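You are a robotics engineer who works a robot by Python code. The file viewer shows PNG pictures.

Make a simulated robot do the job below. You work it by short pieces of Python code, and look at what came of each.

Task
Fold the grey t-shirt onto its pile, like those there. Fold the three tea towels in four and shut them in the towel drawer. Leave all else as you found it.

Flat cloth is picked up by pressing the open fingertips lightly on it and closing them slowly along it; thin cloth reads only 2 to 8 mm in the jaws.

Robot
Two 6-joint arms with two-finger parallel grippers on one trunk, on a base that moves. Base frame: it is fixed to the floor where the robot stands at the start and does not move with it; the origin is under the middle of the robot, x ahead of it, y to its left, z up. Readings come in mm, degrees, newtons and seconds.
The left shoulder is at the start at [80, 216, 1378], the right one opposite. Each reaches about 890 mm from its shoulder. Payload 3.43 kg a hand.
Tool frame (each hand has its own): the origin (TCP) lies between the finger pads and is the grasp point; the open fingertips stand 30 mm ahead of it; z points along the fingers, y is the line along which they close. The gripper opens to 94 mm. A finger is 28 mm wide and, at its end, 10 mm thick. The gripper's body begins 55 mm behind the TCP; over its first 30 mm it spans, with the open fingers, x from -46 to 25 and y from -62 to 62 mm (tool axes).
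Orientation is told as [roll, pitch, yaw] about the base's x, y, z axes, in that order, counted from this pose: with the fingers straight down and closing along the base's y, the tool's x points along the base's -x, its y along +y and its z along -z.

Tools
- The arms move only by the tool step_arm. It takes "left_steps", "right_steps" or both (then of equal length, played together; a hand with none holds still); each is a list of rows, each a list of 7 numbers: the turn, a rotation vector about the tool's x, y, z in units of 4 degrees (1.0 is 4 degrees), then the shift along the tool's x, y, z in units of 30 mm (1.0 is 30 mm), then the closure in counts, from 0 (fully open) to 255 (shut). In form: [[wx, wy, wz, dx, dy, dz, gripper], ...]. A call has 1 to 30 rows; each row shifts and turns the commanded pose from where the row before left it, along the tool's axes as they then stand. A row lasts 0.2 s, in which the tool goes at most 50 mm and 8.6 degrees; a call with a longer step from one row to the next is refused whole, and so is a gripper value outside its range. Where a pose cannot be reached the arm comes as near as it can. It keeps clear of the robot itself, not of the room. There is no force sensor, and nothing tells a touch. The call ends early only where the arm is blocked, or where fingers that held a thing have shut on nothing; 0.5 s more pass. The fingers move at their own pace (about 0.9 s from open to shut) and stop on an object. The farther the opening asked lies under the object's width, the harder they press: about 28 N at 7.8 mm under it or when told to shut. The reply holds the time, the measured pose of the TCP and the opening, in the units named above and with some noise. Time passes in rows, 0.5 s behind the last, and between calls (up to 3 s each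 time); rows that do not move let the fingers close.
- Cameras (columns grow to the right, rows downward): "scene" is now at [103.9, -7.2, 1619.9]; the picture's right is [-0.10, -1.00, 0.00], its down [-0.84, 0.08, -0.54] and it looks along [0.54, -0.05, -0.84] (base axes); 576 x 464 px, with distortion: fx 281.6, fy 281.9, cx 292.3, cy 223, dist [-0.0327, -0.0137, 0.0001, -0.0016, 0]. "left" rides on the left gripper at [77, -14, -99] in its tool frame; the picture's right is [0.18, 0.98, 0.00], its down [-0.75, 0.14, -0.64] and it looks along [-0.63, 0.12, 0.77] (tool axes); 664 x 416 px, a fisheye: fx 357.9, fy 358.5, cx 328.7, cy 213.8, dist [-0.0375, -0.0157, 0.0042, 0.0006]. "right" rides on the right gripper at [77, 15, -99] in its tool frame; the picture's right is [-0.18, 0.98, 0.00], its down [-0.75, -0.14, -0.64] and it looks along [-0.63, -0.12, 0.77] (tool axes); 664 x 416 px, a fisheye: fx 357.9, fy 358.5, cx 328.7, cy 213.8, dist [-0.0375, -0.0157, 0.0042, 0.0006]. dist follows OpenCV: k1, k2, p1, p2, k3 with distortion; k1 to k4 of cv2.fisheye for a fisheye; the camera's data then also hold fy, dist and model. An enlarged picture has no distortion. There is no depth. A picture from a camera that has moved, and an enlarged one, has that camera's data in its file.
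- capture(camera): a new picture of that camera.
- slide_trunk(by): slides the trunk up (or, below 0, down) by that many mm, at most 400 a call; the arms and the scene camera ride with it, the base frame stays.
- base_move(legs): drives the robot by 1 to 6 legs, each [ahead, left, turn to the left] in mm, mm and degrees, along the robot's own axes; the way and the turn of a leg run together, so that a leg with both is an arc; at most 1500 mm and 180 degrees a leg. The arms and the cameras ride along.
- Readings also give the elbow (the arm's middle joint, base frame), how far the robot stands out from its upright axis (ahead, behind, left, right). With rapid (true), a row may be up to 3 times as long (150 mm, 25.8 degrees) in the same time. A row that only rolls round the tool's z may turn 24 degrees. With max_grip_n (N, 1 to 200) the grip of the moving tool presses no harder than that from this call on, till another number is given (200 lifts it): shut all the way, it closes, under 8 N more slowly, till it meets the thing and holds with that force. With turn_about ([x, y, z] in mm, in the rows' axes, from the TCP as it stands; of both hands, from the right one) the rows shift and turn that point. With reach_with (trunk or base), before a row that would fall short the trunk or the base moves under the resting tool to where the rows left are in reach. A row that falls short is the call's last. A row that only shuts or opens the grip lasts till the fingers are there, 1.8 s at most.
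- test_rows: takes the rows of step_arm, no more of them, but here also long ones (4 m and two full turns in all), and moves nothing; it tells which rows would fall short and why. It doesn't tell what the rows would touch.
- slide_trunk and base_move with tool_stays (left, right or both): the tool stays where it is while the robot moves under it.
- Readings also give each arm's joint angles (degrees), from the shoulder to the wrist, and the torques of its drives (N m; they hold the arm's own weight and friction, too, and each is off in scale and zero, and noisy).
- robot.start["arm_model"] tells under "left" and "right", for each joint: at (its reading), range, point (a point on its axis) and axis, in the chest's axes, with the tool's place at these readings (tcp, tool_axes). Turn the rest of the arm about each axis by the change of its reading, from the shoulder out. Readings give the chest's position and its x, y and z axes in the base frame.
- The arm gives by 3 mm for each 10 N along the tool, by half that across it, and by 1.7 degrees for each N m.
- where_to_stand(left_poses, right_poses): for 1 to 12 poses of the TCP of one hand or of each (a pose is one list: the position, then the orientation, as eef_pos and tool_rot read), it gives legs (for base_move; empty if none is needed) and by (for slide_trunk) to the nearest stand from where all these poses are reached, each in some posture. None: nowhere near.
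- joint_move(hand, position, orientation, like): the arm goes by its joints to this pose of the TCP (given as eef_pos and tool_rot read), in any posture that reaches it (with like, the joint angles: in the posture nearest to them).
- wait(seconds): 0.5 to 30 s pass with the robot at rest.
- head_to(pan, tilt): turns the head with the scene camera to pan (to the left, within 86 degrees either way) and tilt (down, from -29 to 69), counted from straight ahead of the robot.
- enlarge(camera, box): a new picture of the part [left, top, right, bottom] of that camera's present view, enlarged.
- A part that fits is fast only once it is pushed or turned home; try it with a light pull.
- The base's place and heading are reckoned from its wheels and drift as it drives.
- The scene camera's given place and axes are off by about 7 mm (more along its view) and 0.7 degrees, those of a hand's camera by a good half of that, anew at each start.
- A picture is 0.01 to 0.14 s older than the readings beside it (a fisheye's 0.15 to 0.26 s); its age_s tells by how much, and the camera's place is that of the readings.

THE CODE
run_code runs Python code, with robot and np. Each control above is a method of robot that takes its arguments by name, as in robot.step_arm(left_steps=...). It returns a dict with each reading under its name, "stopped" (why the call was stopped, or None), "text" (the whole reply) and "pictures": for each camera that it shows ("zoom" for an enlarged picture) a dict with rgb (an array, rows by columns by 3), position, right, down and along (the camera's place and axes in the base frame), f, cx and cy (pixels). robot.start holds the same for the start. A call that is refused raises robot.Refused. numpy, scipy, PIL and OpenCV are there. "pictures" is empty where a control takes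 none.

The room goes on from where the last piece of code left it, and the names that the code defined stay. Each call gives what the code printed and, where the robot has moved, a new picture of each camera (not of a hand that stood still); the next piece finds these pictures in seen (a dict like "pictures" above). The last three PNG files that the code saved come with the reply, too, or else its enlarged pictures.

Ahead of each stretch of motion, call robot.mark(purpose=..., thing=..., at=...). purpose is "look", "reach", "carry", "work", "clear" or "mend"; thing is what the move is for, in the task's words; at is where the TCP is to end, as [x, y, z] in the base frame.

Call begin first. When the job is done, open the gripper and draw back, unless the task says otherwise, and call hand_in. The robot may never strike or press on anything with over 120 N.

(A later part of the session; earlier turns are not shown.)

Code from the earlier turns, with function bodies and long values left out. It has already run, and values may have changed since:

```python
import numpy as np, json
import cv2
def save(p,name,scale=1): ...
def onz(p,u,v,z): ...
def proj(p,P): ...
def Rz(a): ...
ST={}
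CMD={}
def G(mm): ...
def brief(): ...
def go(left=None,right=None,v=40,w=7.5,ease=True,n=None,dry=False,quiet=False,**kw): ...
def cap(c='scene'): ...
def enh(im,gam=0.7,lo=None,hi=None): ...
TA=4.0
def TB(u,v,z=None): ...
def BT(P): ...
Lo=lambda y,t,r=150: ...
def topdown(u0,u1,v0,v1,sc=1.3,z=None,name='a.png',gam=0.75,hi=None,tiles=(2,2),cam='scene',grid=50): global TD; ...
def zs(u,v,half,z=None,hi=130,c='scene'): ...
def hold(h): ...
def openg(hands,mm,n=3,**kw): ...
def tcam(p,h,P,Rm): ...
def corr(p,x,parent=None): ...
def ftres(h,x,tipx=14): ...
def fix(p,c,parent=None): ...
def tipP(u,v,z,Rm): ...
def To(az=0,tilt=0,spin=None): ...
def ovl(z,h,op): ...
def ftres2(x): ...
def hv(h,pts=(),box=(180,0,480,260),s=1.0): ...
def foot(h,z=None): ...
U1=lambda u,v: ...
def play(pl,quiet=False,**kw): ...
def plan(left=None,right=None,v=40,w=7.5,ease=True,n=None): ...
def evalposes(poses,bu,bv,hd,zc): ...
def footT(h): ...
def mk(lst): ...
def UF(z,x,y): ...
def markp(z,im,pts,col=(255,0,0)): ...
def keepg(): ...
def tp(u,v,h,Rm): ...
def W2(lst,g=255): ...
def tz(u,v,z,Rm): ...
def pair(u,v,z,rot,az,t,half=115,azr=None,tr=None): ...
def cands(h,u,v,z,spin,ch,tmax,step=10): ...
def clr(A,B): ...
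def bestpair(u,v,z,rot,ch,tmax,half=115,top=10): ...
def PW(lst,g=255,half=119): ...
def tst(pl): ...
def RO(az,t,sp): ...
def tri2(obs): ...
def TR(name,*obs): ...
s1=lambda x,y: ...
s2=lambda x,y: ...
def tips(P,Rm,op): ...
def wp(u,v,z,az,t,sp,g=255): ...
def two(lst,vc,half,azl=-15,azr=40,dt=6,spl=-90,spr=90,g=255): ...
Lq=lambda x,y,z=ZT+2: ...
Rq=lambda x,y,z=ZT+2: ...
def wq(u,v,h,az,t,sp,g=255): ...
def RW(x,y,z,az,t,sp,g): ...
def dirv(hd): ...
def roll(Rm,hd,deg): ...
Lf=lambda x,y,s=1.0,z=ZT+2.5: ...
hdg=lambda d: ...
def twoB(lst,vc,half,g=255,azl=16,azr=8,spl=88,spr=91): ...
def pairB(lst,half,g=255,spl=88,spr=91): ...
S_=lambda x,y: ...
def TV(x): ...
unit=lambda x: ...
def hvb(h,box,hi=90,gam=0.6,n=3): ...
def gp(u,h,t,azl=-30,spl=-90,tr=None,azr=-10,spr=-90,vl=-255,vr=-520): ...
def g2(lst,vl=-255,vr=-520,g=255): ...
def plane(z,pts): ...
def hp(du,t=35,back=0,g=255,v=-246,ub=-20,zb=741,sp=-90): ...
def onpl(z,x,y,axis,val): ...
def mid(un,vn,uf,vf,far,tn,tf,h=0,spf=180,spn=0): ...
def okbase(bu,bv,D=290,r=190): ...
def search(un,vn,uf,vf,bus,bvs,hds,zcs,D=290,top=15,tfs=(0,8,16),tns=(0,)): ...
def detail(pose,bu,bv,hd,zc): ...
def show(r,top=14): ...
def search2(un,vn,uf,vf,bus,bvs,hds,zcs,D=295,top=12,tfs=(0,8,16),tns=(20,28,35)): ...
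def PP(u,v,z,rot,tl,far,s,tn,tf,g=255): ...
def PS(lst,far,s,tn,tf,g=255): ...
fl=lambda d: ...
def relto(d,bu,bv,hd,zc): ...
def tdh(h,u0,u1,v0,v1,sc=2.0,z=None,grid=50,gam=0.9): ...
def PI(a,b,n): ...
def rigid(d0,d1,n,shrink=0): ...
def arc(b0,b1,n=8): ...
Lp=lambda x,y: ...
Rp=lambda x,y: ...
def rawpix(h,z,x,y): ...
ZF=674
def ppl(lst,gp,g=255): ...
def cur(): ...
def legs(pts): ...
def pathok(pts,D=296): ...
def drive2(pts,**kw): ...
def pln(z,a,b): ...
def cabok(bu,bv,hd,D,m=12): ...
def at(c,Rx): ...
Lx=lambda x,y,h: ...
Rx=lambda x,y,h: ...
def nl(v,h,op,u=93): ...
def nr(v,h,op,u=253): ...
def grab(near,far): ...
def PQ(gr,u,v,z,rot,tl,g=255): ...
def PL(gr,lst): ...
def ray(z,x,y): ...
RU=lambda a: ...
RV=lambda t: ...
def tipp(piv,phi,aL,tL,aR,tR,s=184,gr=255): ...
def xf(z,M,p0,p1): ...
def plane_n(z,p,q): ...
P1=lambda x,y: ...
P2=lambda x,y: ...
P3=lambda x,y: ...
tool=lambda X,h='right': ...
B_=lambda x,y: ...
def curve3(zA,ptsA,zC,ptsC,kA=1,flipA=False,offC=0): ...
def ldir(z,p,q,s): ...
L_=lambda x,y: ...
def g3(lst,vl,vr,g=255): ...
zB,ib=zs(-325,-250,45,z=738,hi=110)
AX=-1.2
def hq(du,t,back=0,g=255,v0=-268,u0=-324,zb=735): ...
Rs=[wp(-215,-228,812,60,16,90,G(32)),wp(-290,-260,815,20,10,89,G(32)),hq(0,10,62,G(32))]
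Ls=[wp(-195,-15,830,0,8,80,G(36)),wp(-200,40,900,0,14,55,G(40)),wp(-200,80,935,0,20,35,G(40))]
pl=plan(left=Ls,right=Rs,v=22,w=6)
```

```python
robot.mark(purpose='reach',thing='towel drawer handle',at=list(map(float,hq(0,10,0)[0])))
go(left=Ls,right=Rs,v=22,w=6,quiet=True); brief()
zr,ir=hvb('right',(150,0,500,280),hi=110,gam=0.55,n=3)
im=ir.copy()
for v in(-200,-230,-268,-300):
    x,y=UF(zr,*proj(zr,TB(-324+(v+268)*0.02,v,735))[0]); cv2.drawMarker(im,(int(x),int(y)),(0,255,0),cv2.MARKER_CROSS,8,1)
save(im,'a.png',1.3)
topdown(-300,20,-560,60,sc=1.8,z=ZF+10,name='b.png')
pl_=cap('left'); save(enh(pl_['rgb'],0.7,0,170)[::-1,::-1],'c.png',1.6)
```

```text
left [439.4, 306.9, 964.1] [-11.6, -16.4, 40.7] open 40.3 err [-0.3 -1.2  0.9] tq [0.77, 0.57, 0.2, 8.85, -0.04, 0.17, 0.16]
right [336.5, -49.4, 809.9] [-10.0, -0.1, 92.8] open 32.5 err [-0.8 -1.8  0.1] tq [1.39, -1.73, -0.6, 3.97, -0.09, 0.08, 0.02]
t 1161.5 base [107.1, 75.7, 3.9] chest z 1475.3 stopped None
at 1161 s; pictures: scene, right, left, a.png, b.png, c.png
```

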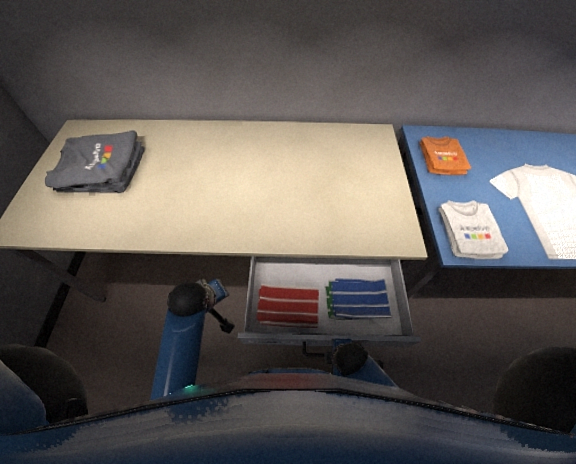

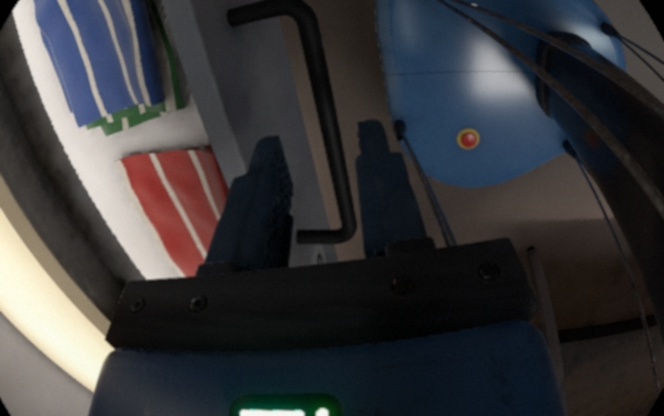

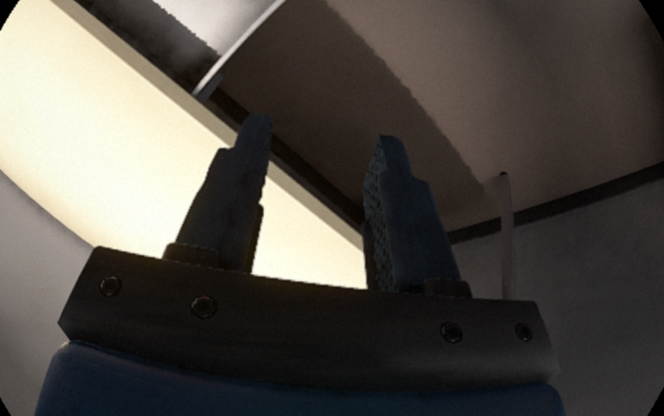

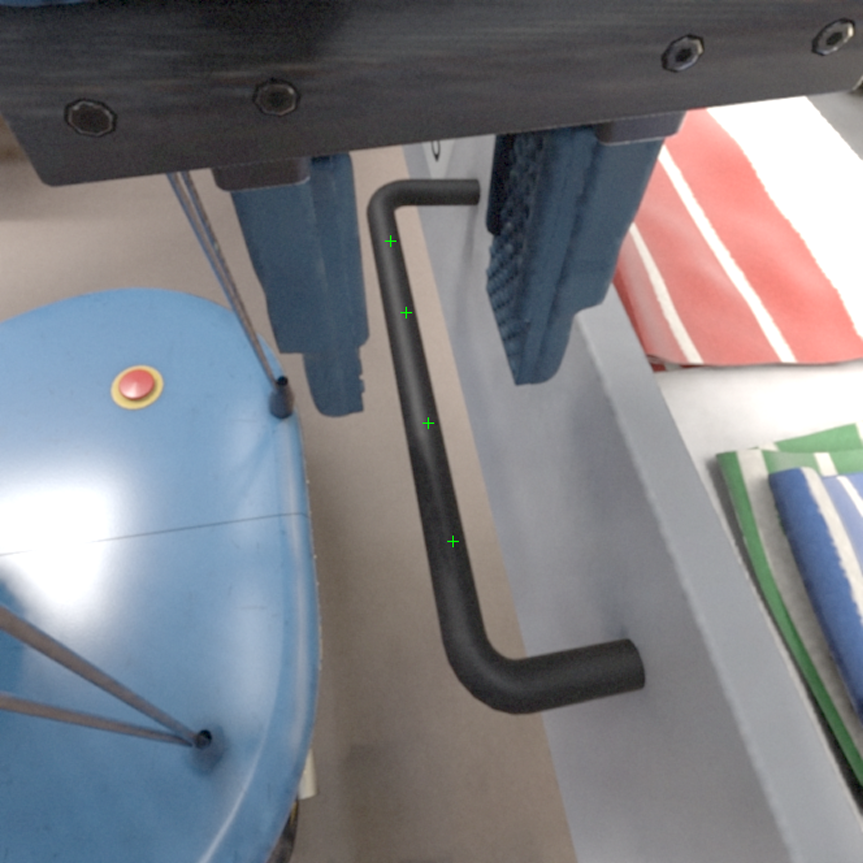

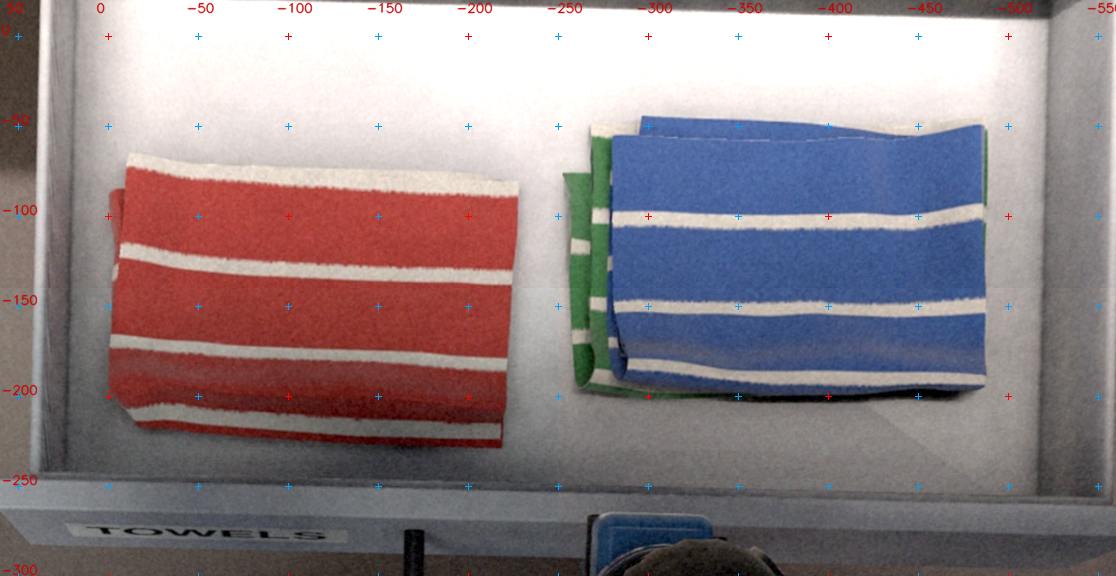

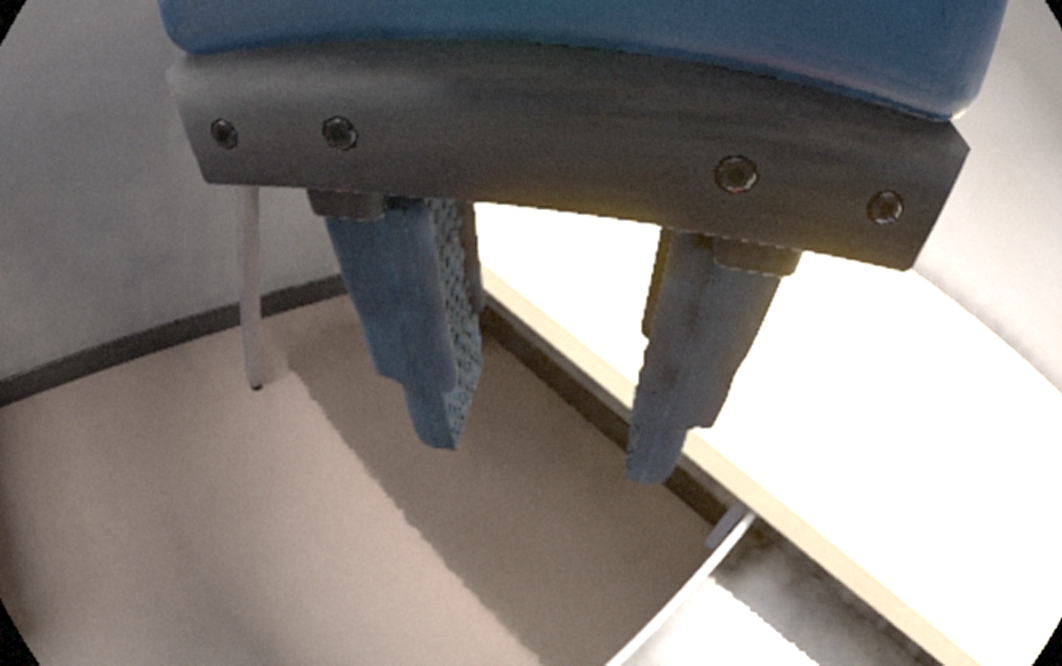

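```python
go(right=[hq(-1,11,25,G(27)),hq(-1,12,0,G(27))],v=16,quiet=True)
openg(['right'],16,n=2)
robot.mark(purpose='work',thing='towel drawer',at=list(map(float,hq(300,24)[0])))
go(right=[hq(90,17,0,G(16)),hq(190,22,0,G(16)),hq(282,24,0,G(16))],v=17,w=3); 
zr,ir=hvb('right',(60,0,460,300),hi=110,gam=0.55,n=3); save(ir,'a.png',1.4)
zB,ib=zs(-20,-250,75,z=760,hi=130); save(ib,'b.png',1.7)
```

```text
right rows 18 margin 18.0 at 17 [-12  10   0  50  -9 -37 -71] jump 4
arm-arm clearance 247 at 4
right arm-table 133 at 17 hand body-table 999 at None
left [439.6, 307.0, 963.6] [-11.6, -16.4, 40.8] open 40.3 err [-0.1 -1.1  0.4] tq [0.84, 1.21, -0.05, 8.72, 0.05, 0.22, 0.07]
right [625.6, -35.4, 747.1] [-23.7, -0.2, 93.1] open 16.0 err [-0.9 -1.9 -0.7] tq [1.71, 10.48, -0.47, 4.49, -0.16, 0.72, 0.04]
t 1167.9 base [107.1, 75.7, 3.9] chest z 1475.2 stopped None
at 1168 s; pictures: scene, right, a.png, b.png
```

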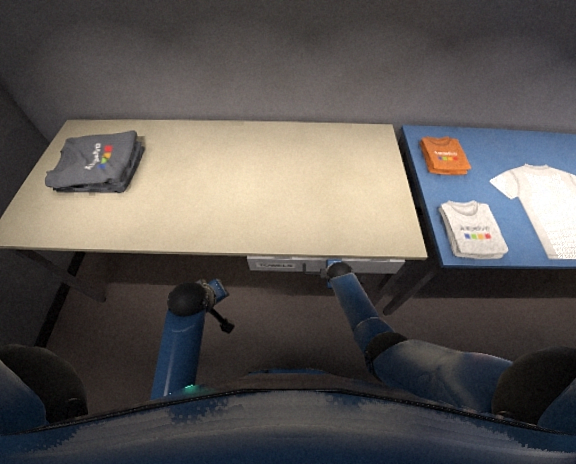

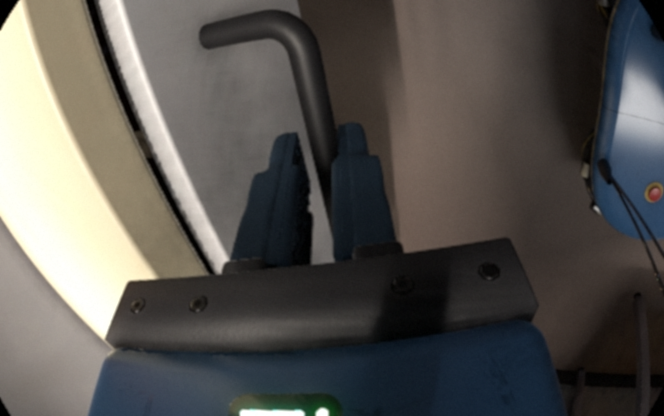

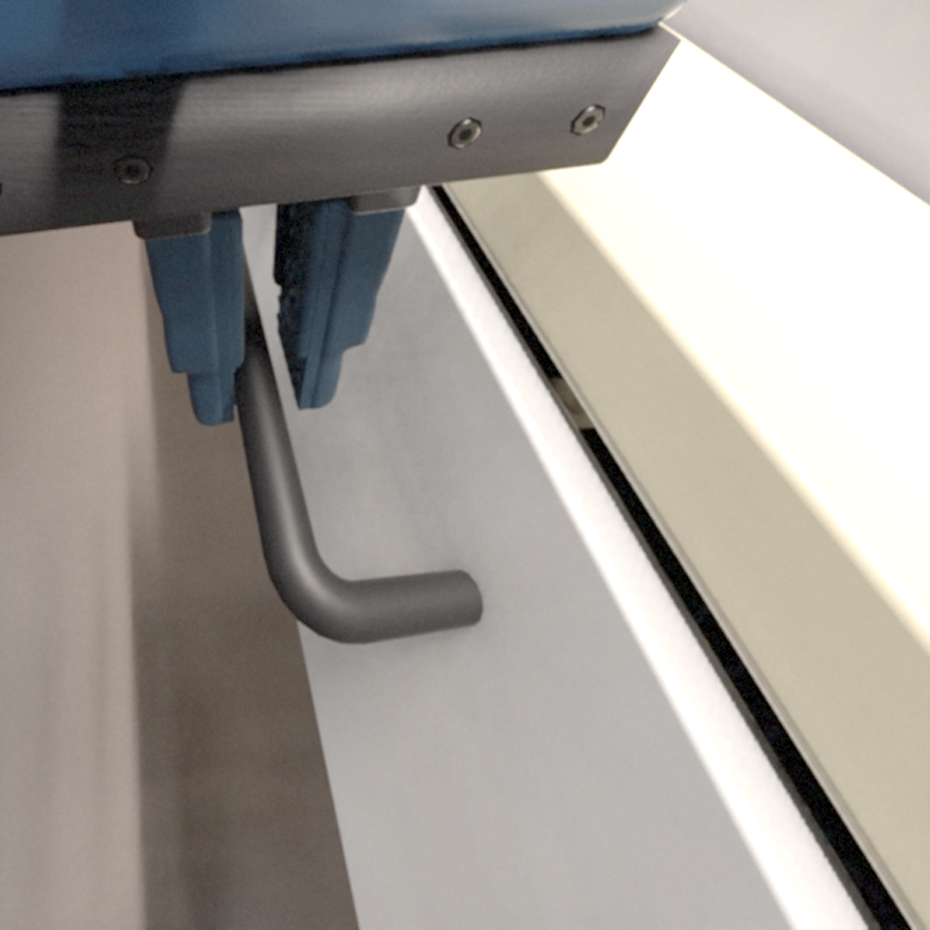

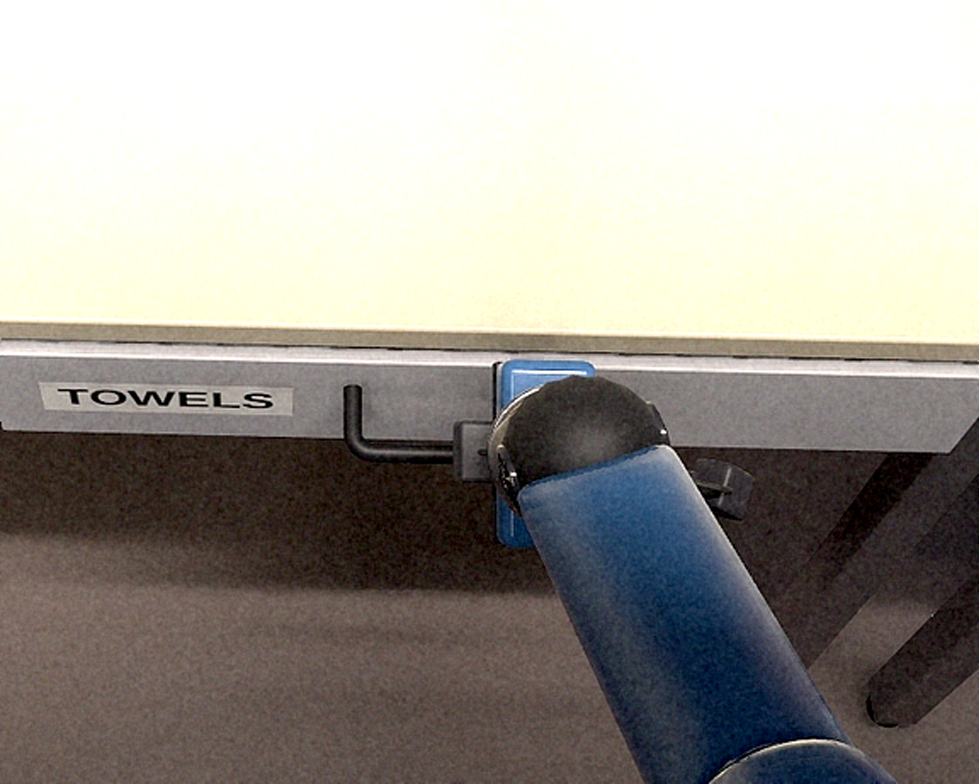

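```python
for du in (299,306):
    go(right=[hq(du,24,0,G(16))],n=4 if du==299 else 2,quiet=True)
    e=Rz(-TA)@(np.array(ST['right_eef_pos'])-CMD['right'][0])
    print(du,'err',e.round(1),ST['right_tool_rot'],ST['right_joint torques'],ST['stopped'])
    if e[0]<-3: break
zr,ir=hvb('right',(60,0,460,300),hi=110,gam=0.55,n=3); save(ir,'a.png',1.4)
zB,ib=zs(-20,-250,75,z=760,hi=130); save(ib,'b.png',1.7)
```

```text
299 err [-1.3 -1.9 -0.5] [-23.6, -0.2, 93.0] [1.53, 11.67, -0.34, 4.89, -0.21, 0.88, 0.06] None
306 err [-7.5 -1.8 -0.3] [-23.2, -0.1, 93.2] [2.87, 16.54, -0.71, 6.88, -0.37, 1.91, 0.11] None
at 1170 s; pictures: scene, right, a.png, b.png
```

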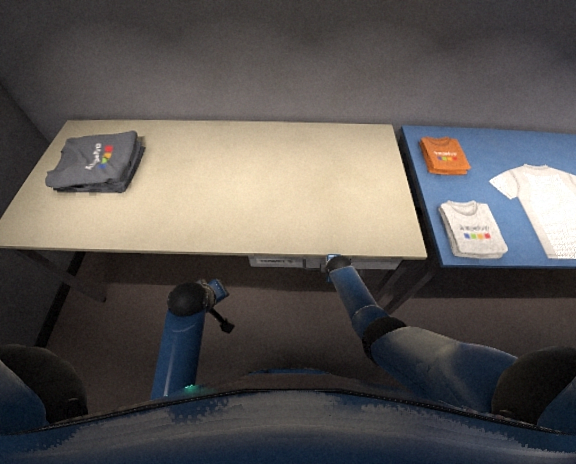

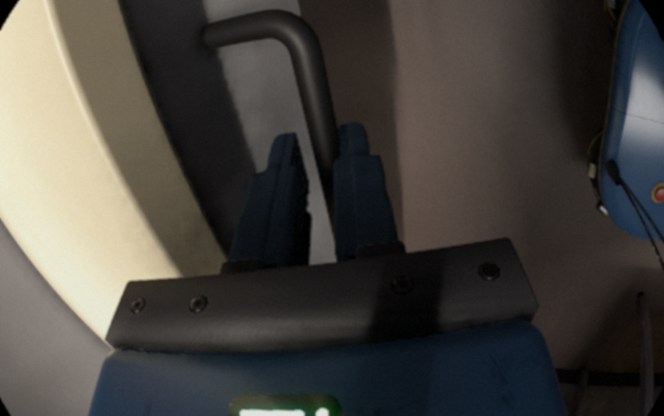

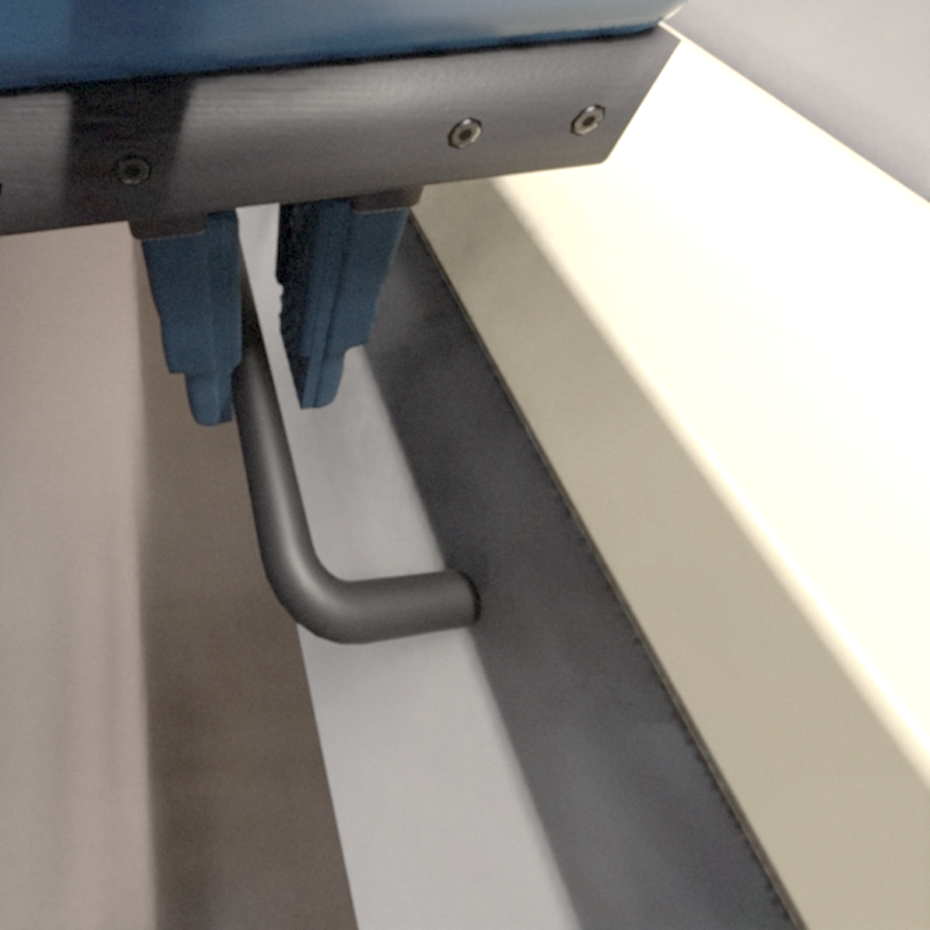

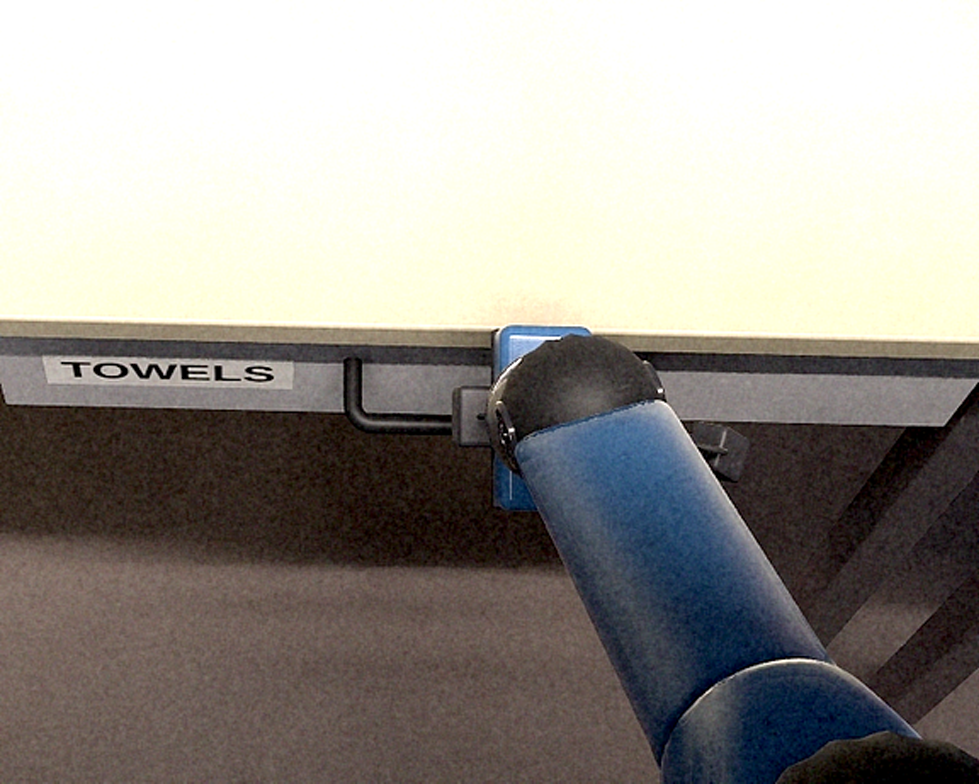

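```python
Rend=wp(-200,-330,935,0,20,40,0)
robot.mark(purpose='clear',thing='towel drawer',at=list(map(float,Rend[0])))
play({'right':[hq(301,24,0,G(20)),hq(297,24,0,G(26)),hq(297,24,0,G(28))]},quiet=True)
p,Rm,g=CMD['left']
go(right=[hq(297,24,45,G(28)),hq(270,24,110,G(45)),Rend],left=[(p,Rm,G(45)),(p,Rm,G(65)),(p,Rm,0)],v=24,w=6)
zB,ib=zs(-20,-250,75,z=760,hi=130); save(ib,'b.png',1.7)
for x,y in[(400,424),(500,426)]: print(BT(onz(zB,x/1.7,y/1.7,735)).round(1))
z2,i2=zs(250,680,60,z=860,hi=150); save(i2,'a.png',1.7)
p=cap('scene'); save(p,'c.png',1.9)
```

```text
left rows 18 margin 21.1 at 0 [ -2 -25   0 126  -1 -81  37] jump 1
right rows 18 margin 17.8 at 0 [-11  12   0  50  -8 -38 -72] jump 8
arm-arm clearance 239 at 8
left arm-table 398 at 0 hand body-table 999 at None
right arm-table 130 at 0 hand body-table 999 at None
left [439.6, 307.1, 963.7] [-11.6, -16.2, 40.7] open 94.1 err [-0.1 -1.   0.5] tq [0.83, 1.33, 0.21, 8.74, 0.05, 0.23, 0.11]
right [467.7, -102.5, 963.0] [-13.3, -14.9, 45.7] open 92.4 err [-0.6 -1.6 -0.2] tq [0.5, 1.26, -0.37, 4.65, -0.12, 0.28, 0.02]
t 1174.7 base [107.1, 75.7, 3.9] chest z 1475.2 stopped None
[ -28.  -201.6  735. ]
[ -29.3 -259.6  735. ]
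at 1175 s; pictures: scene, right, left, b.png, a.png, c.png
```

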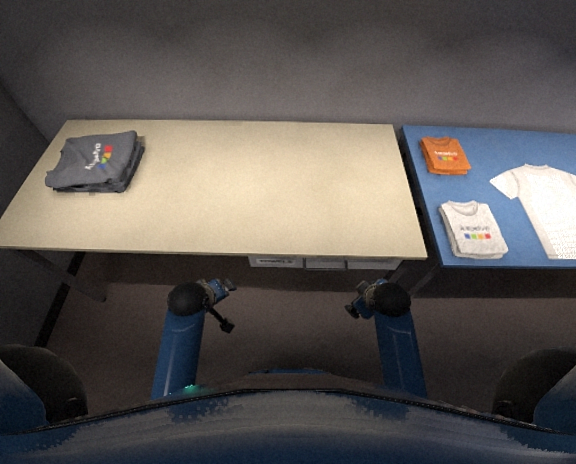

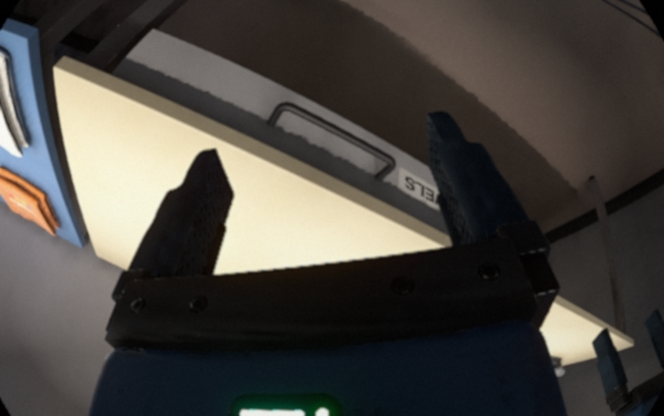

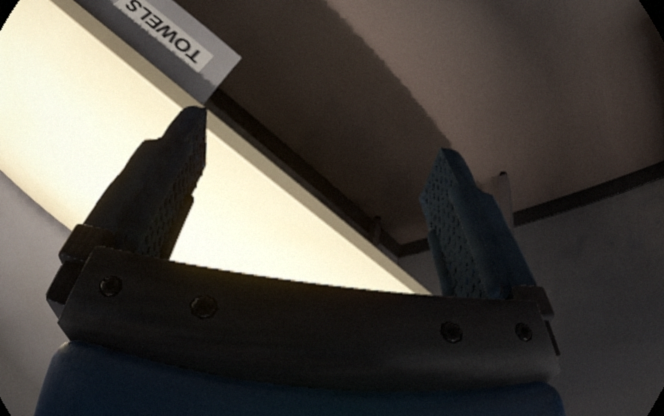

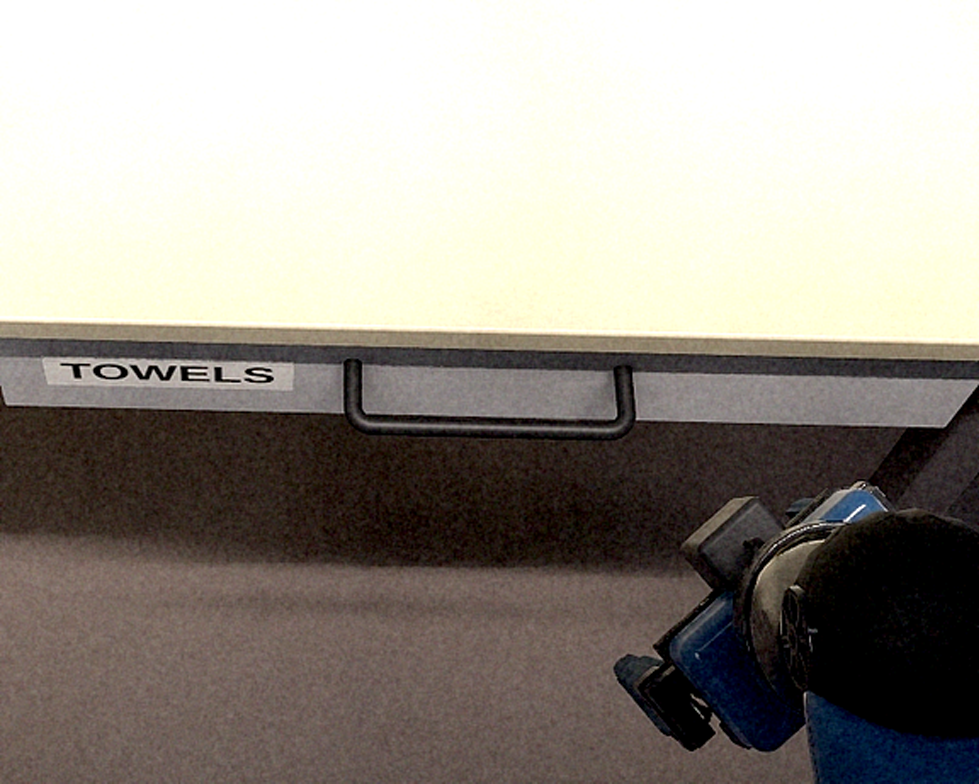

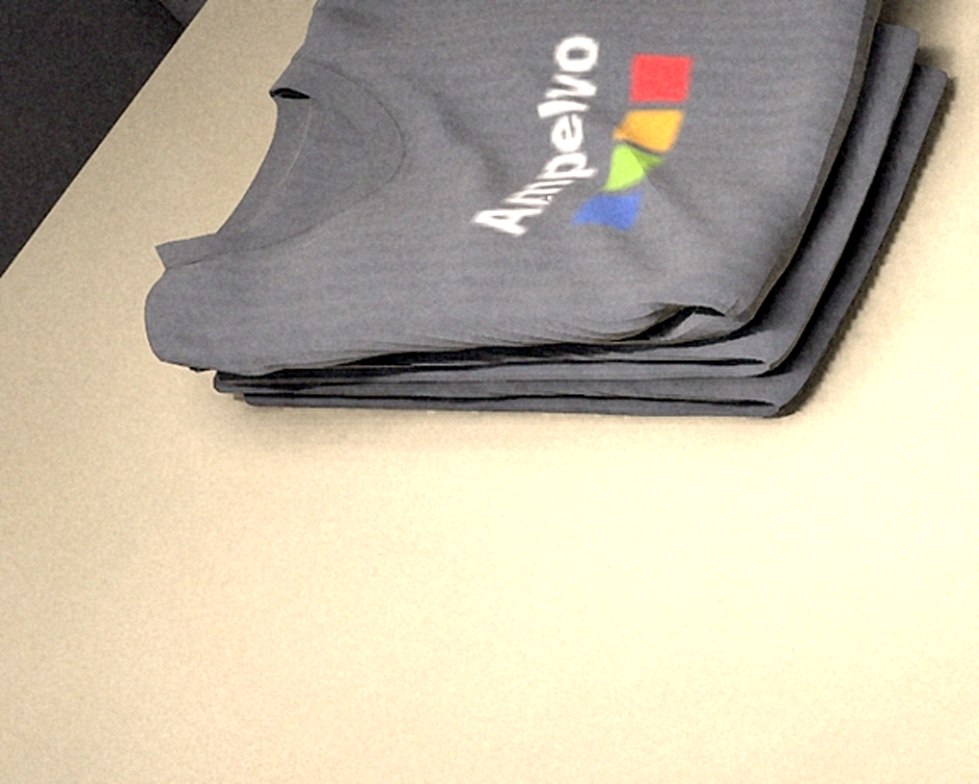

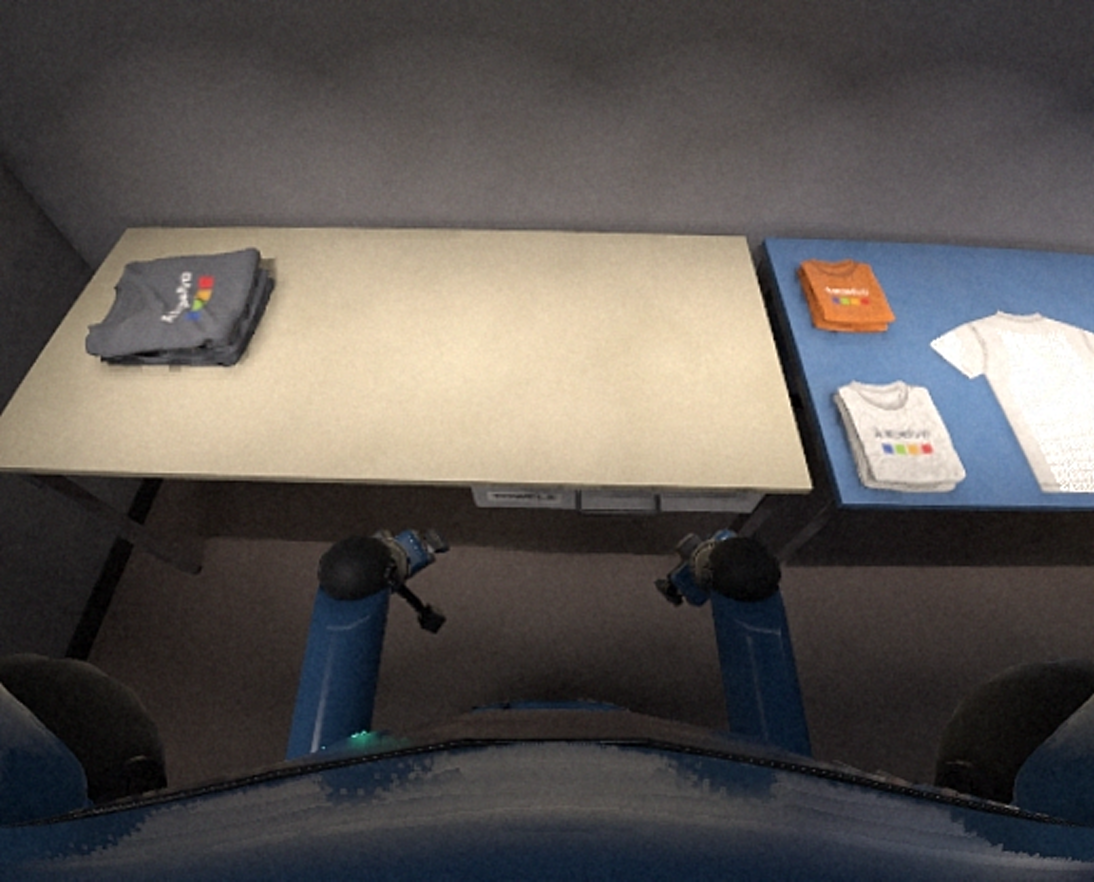

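Request:
hand_in()

```text
Handed in.
```

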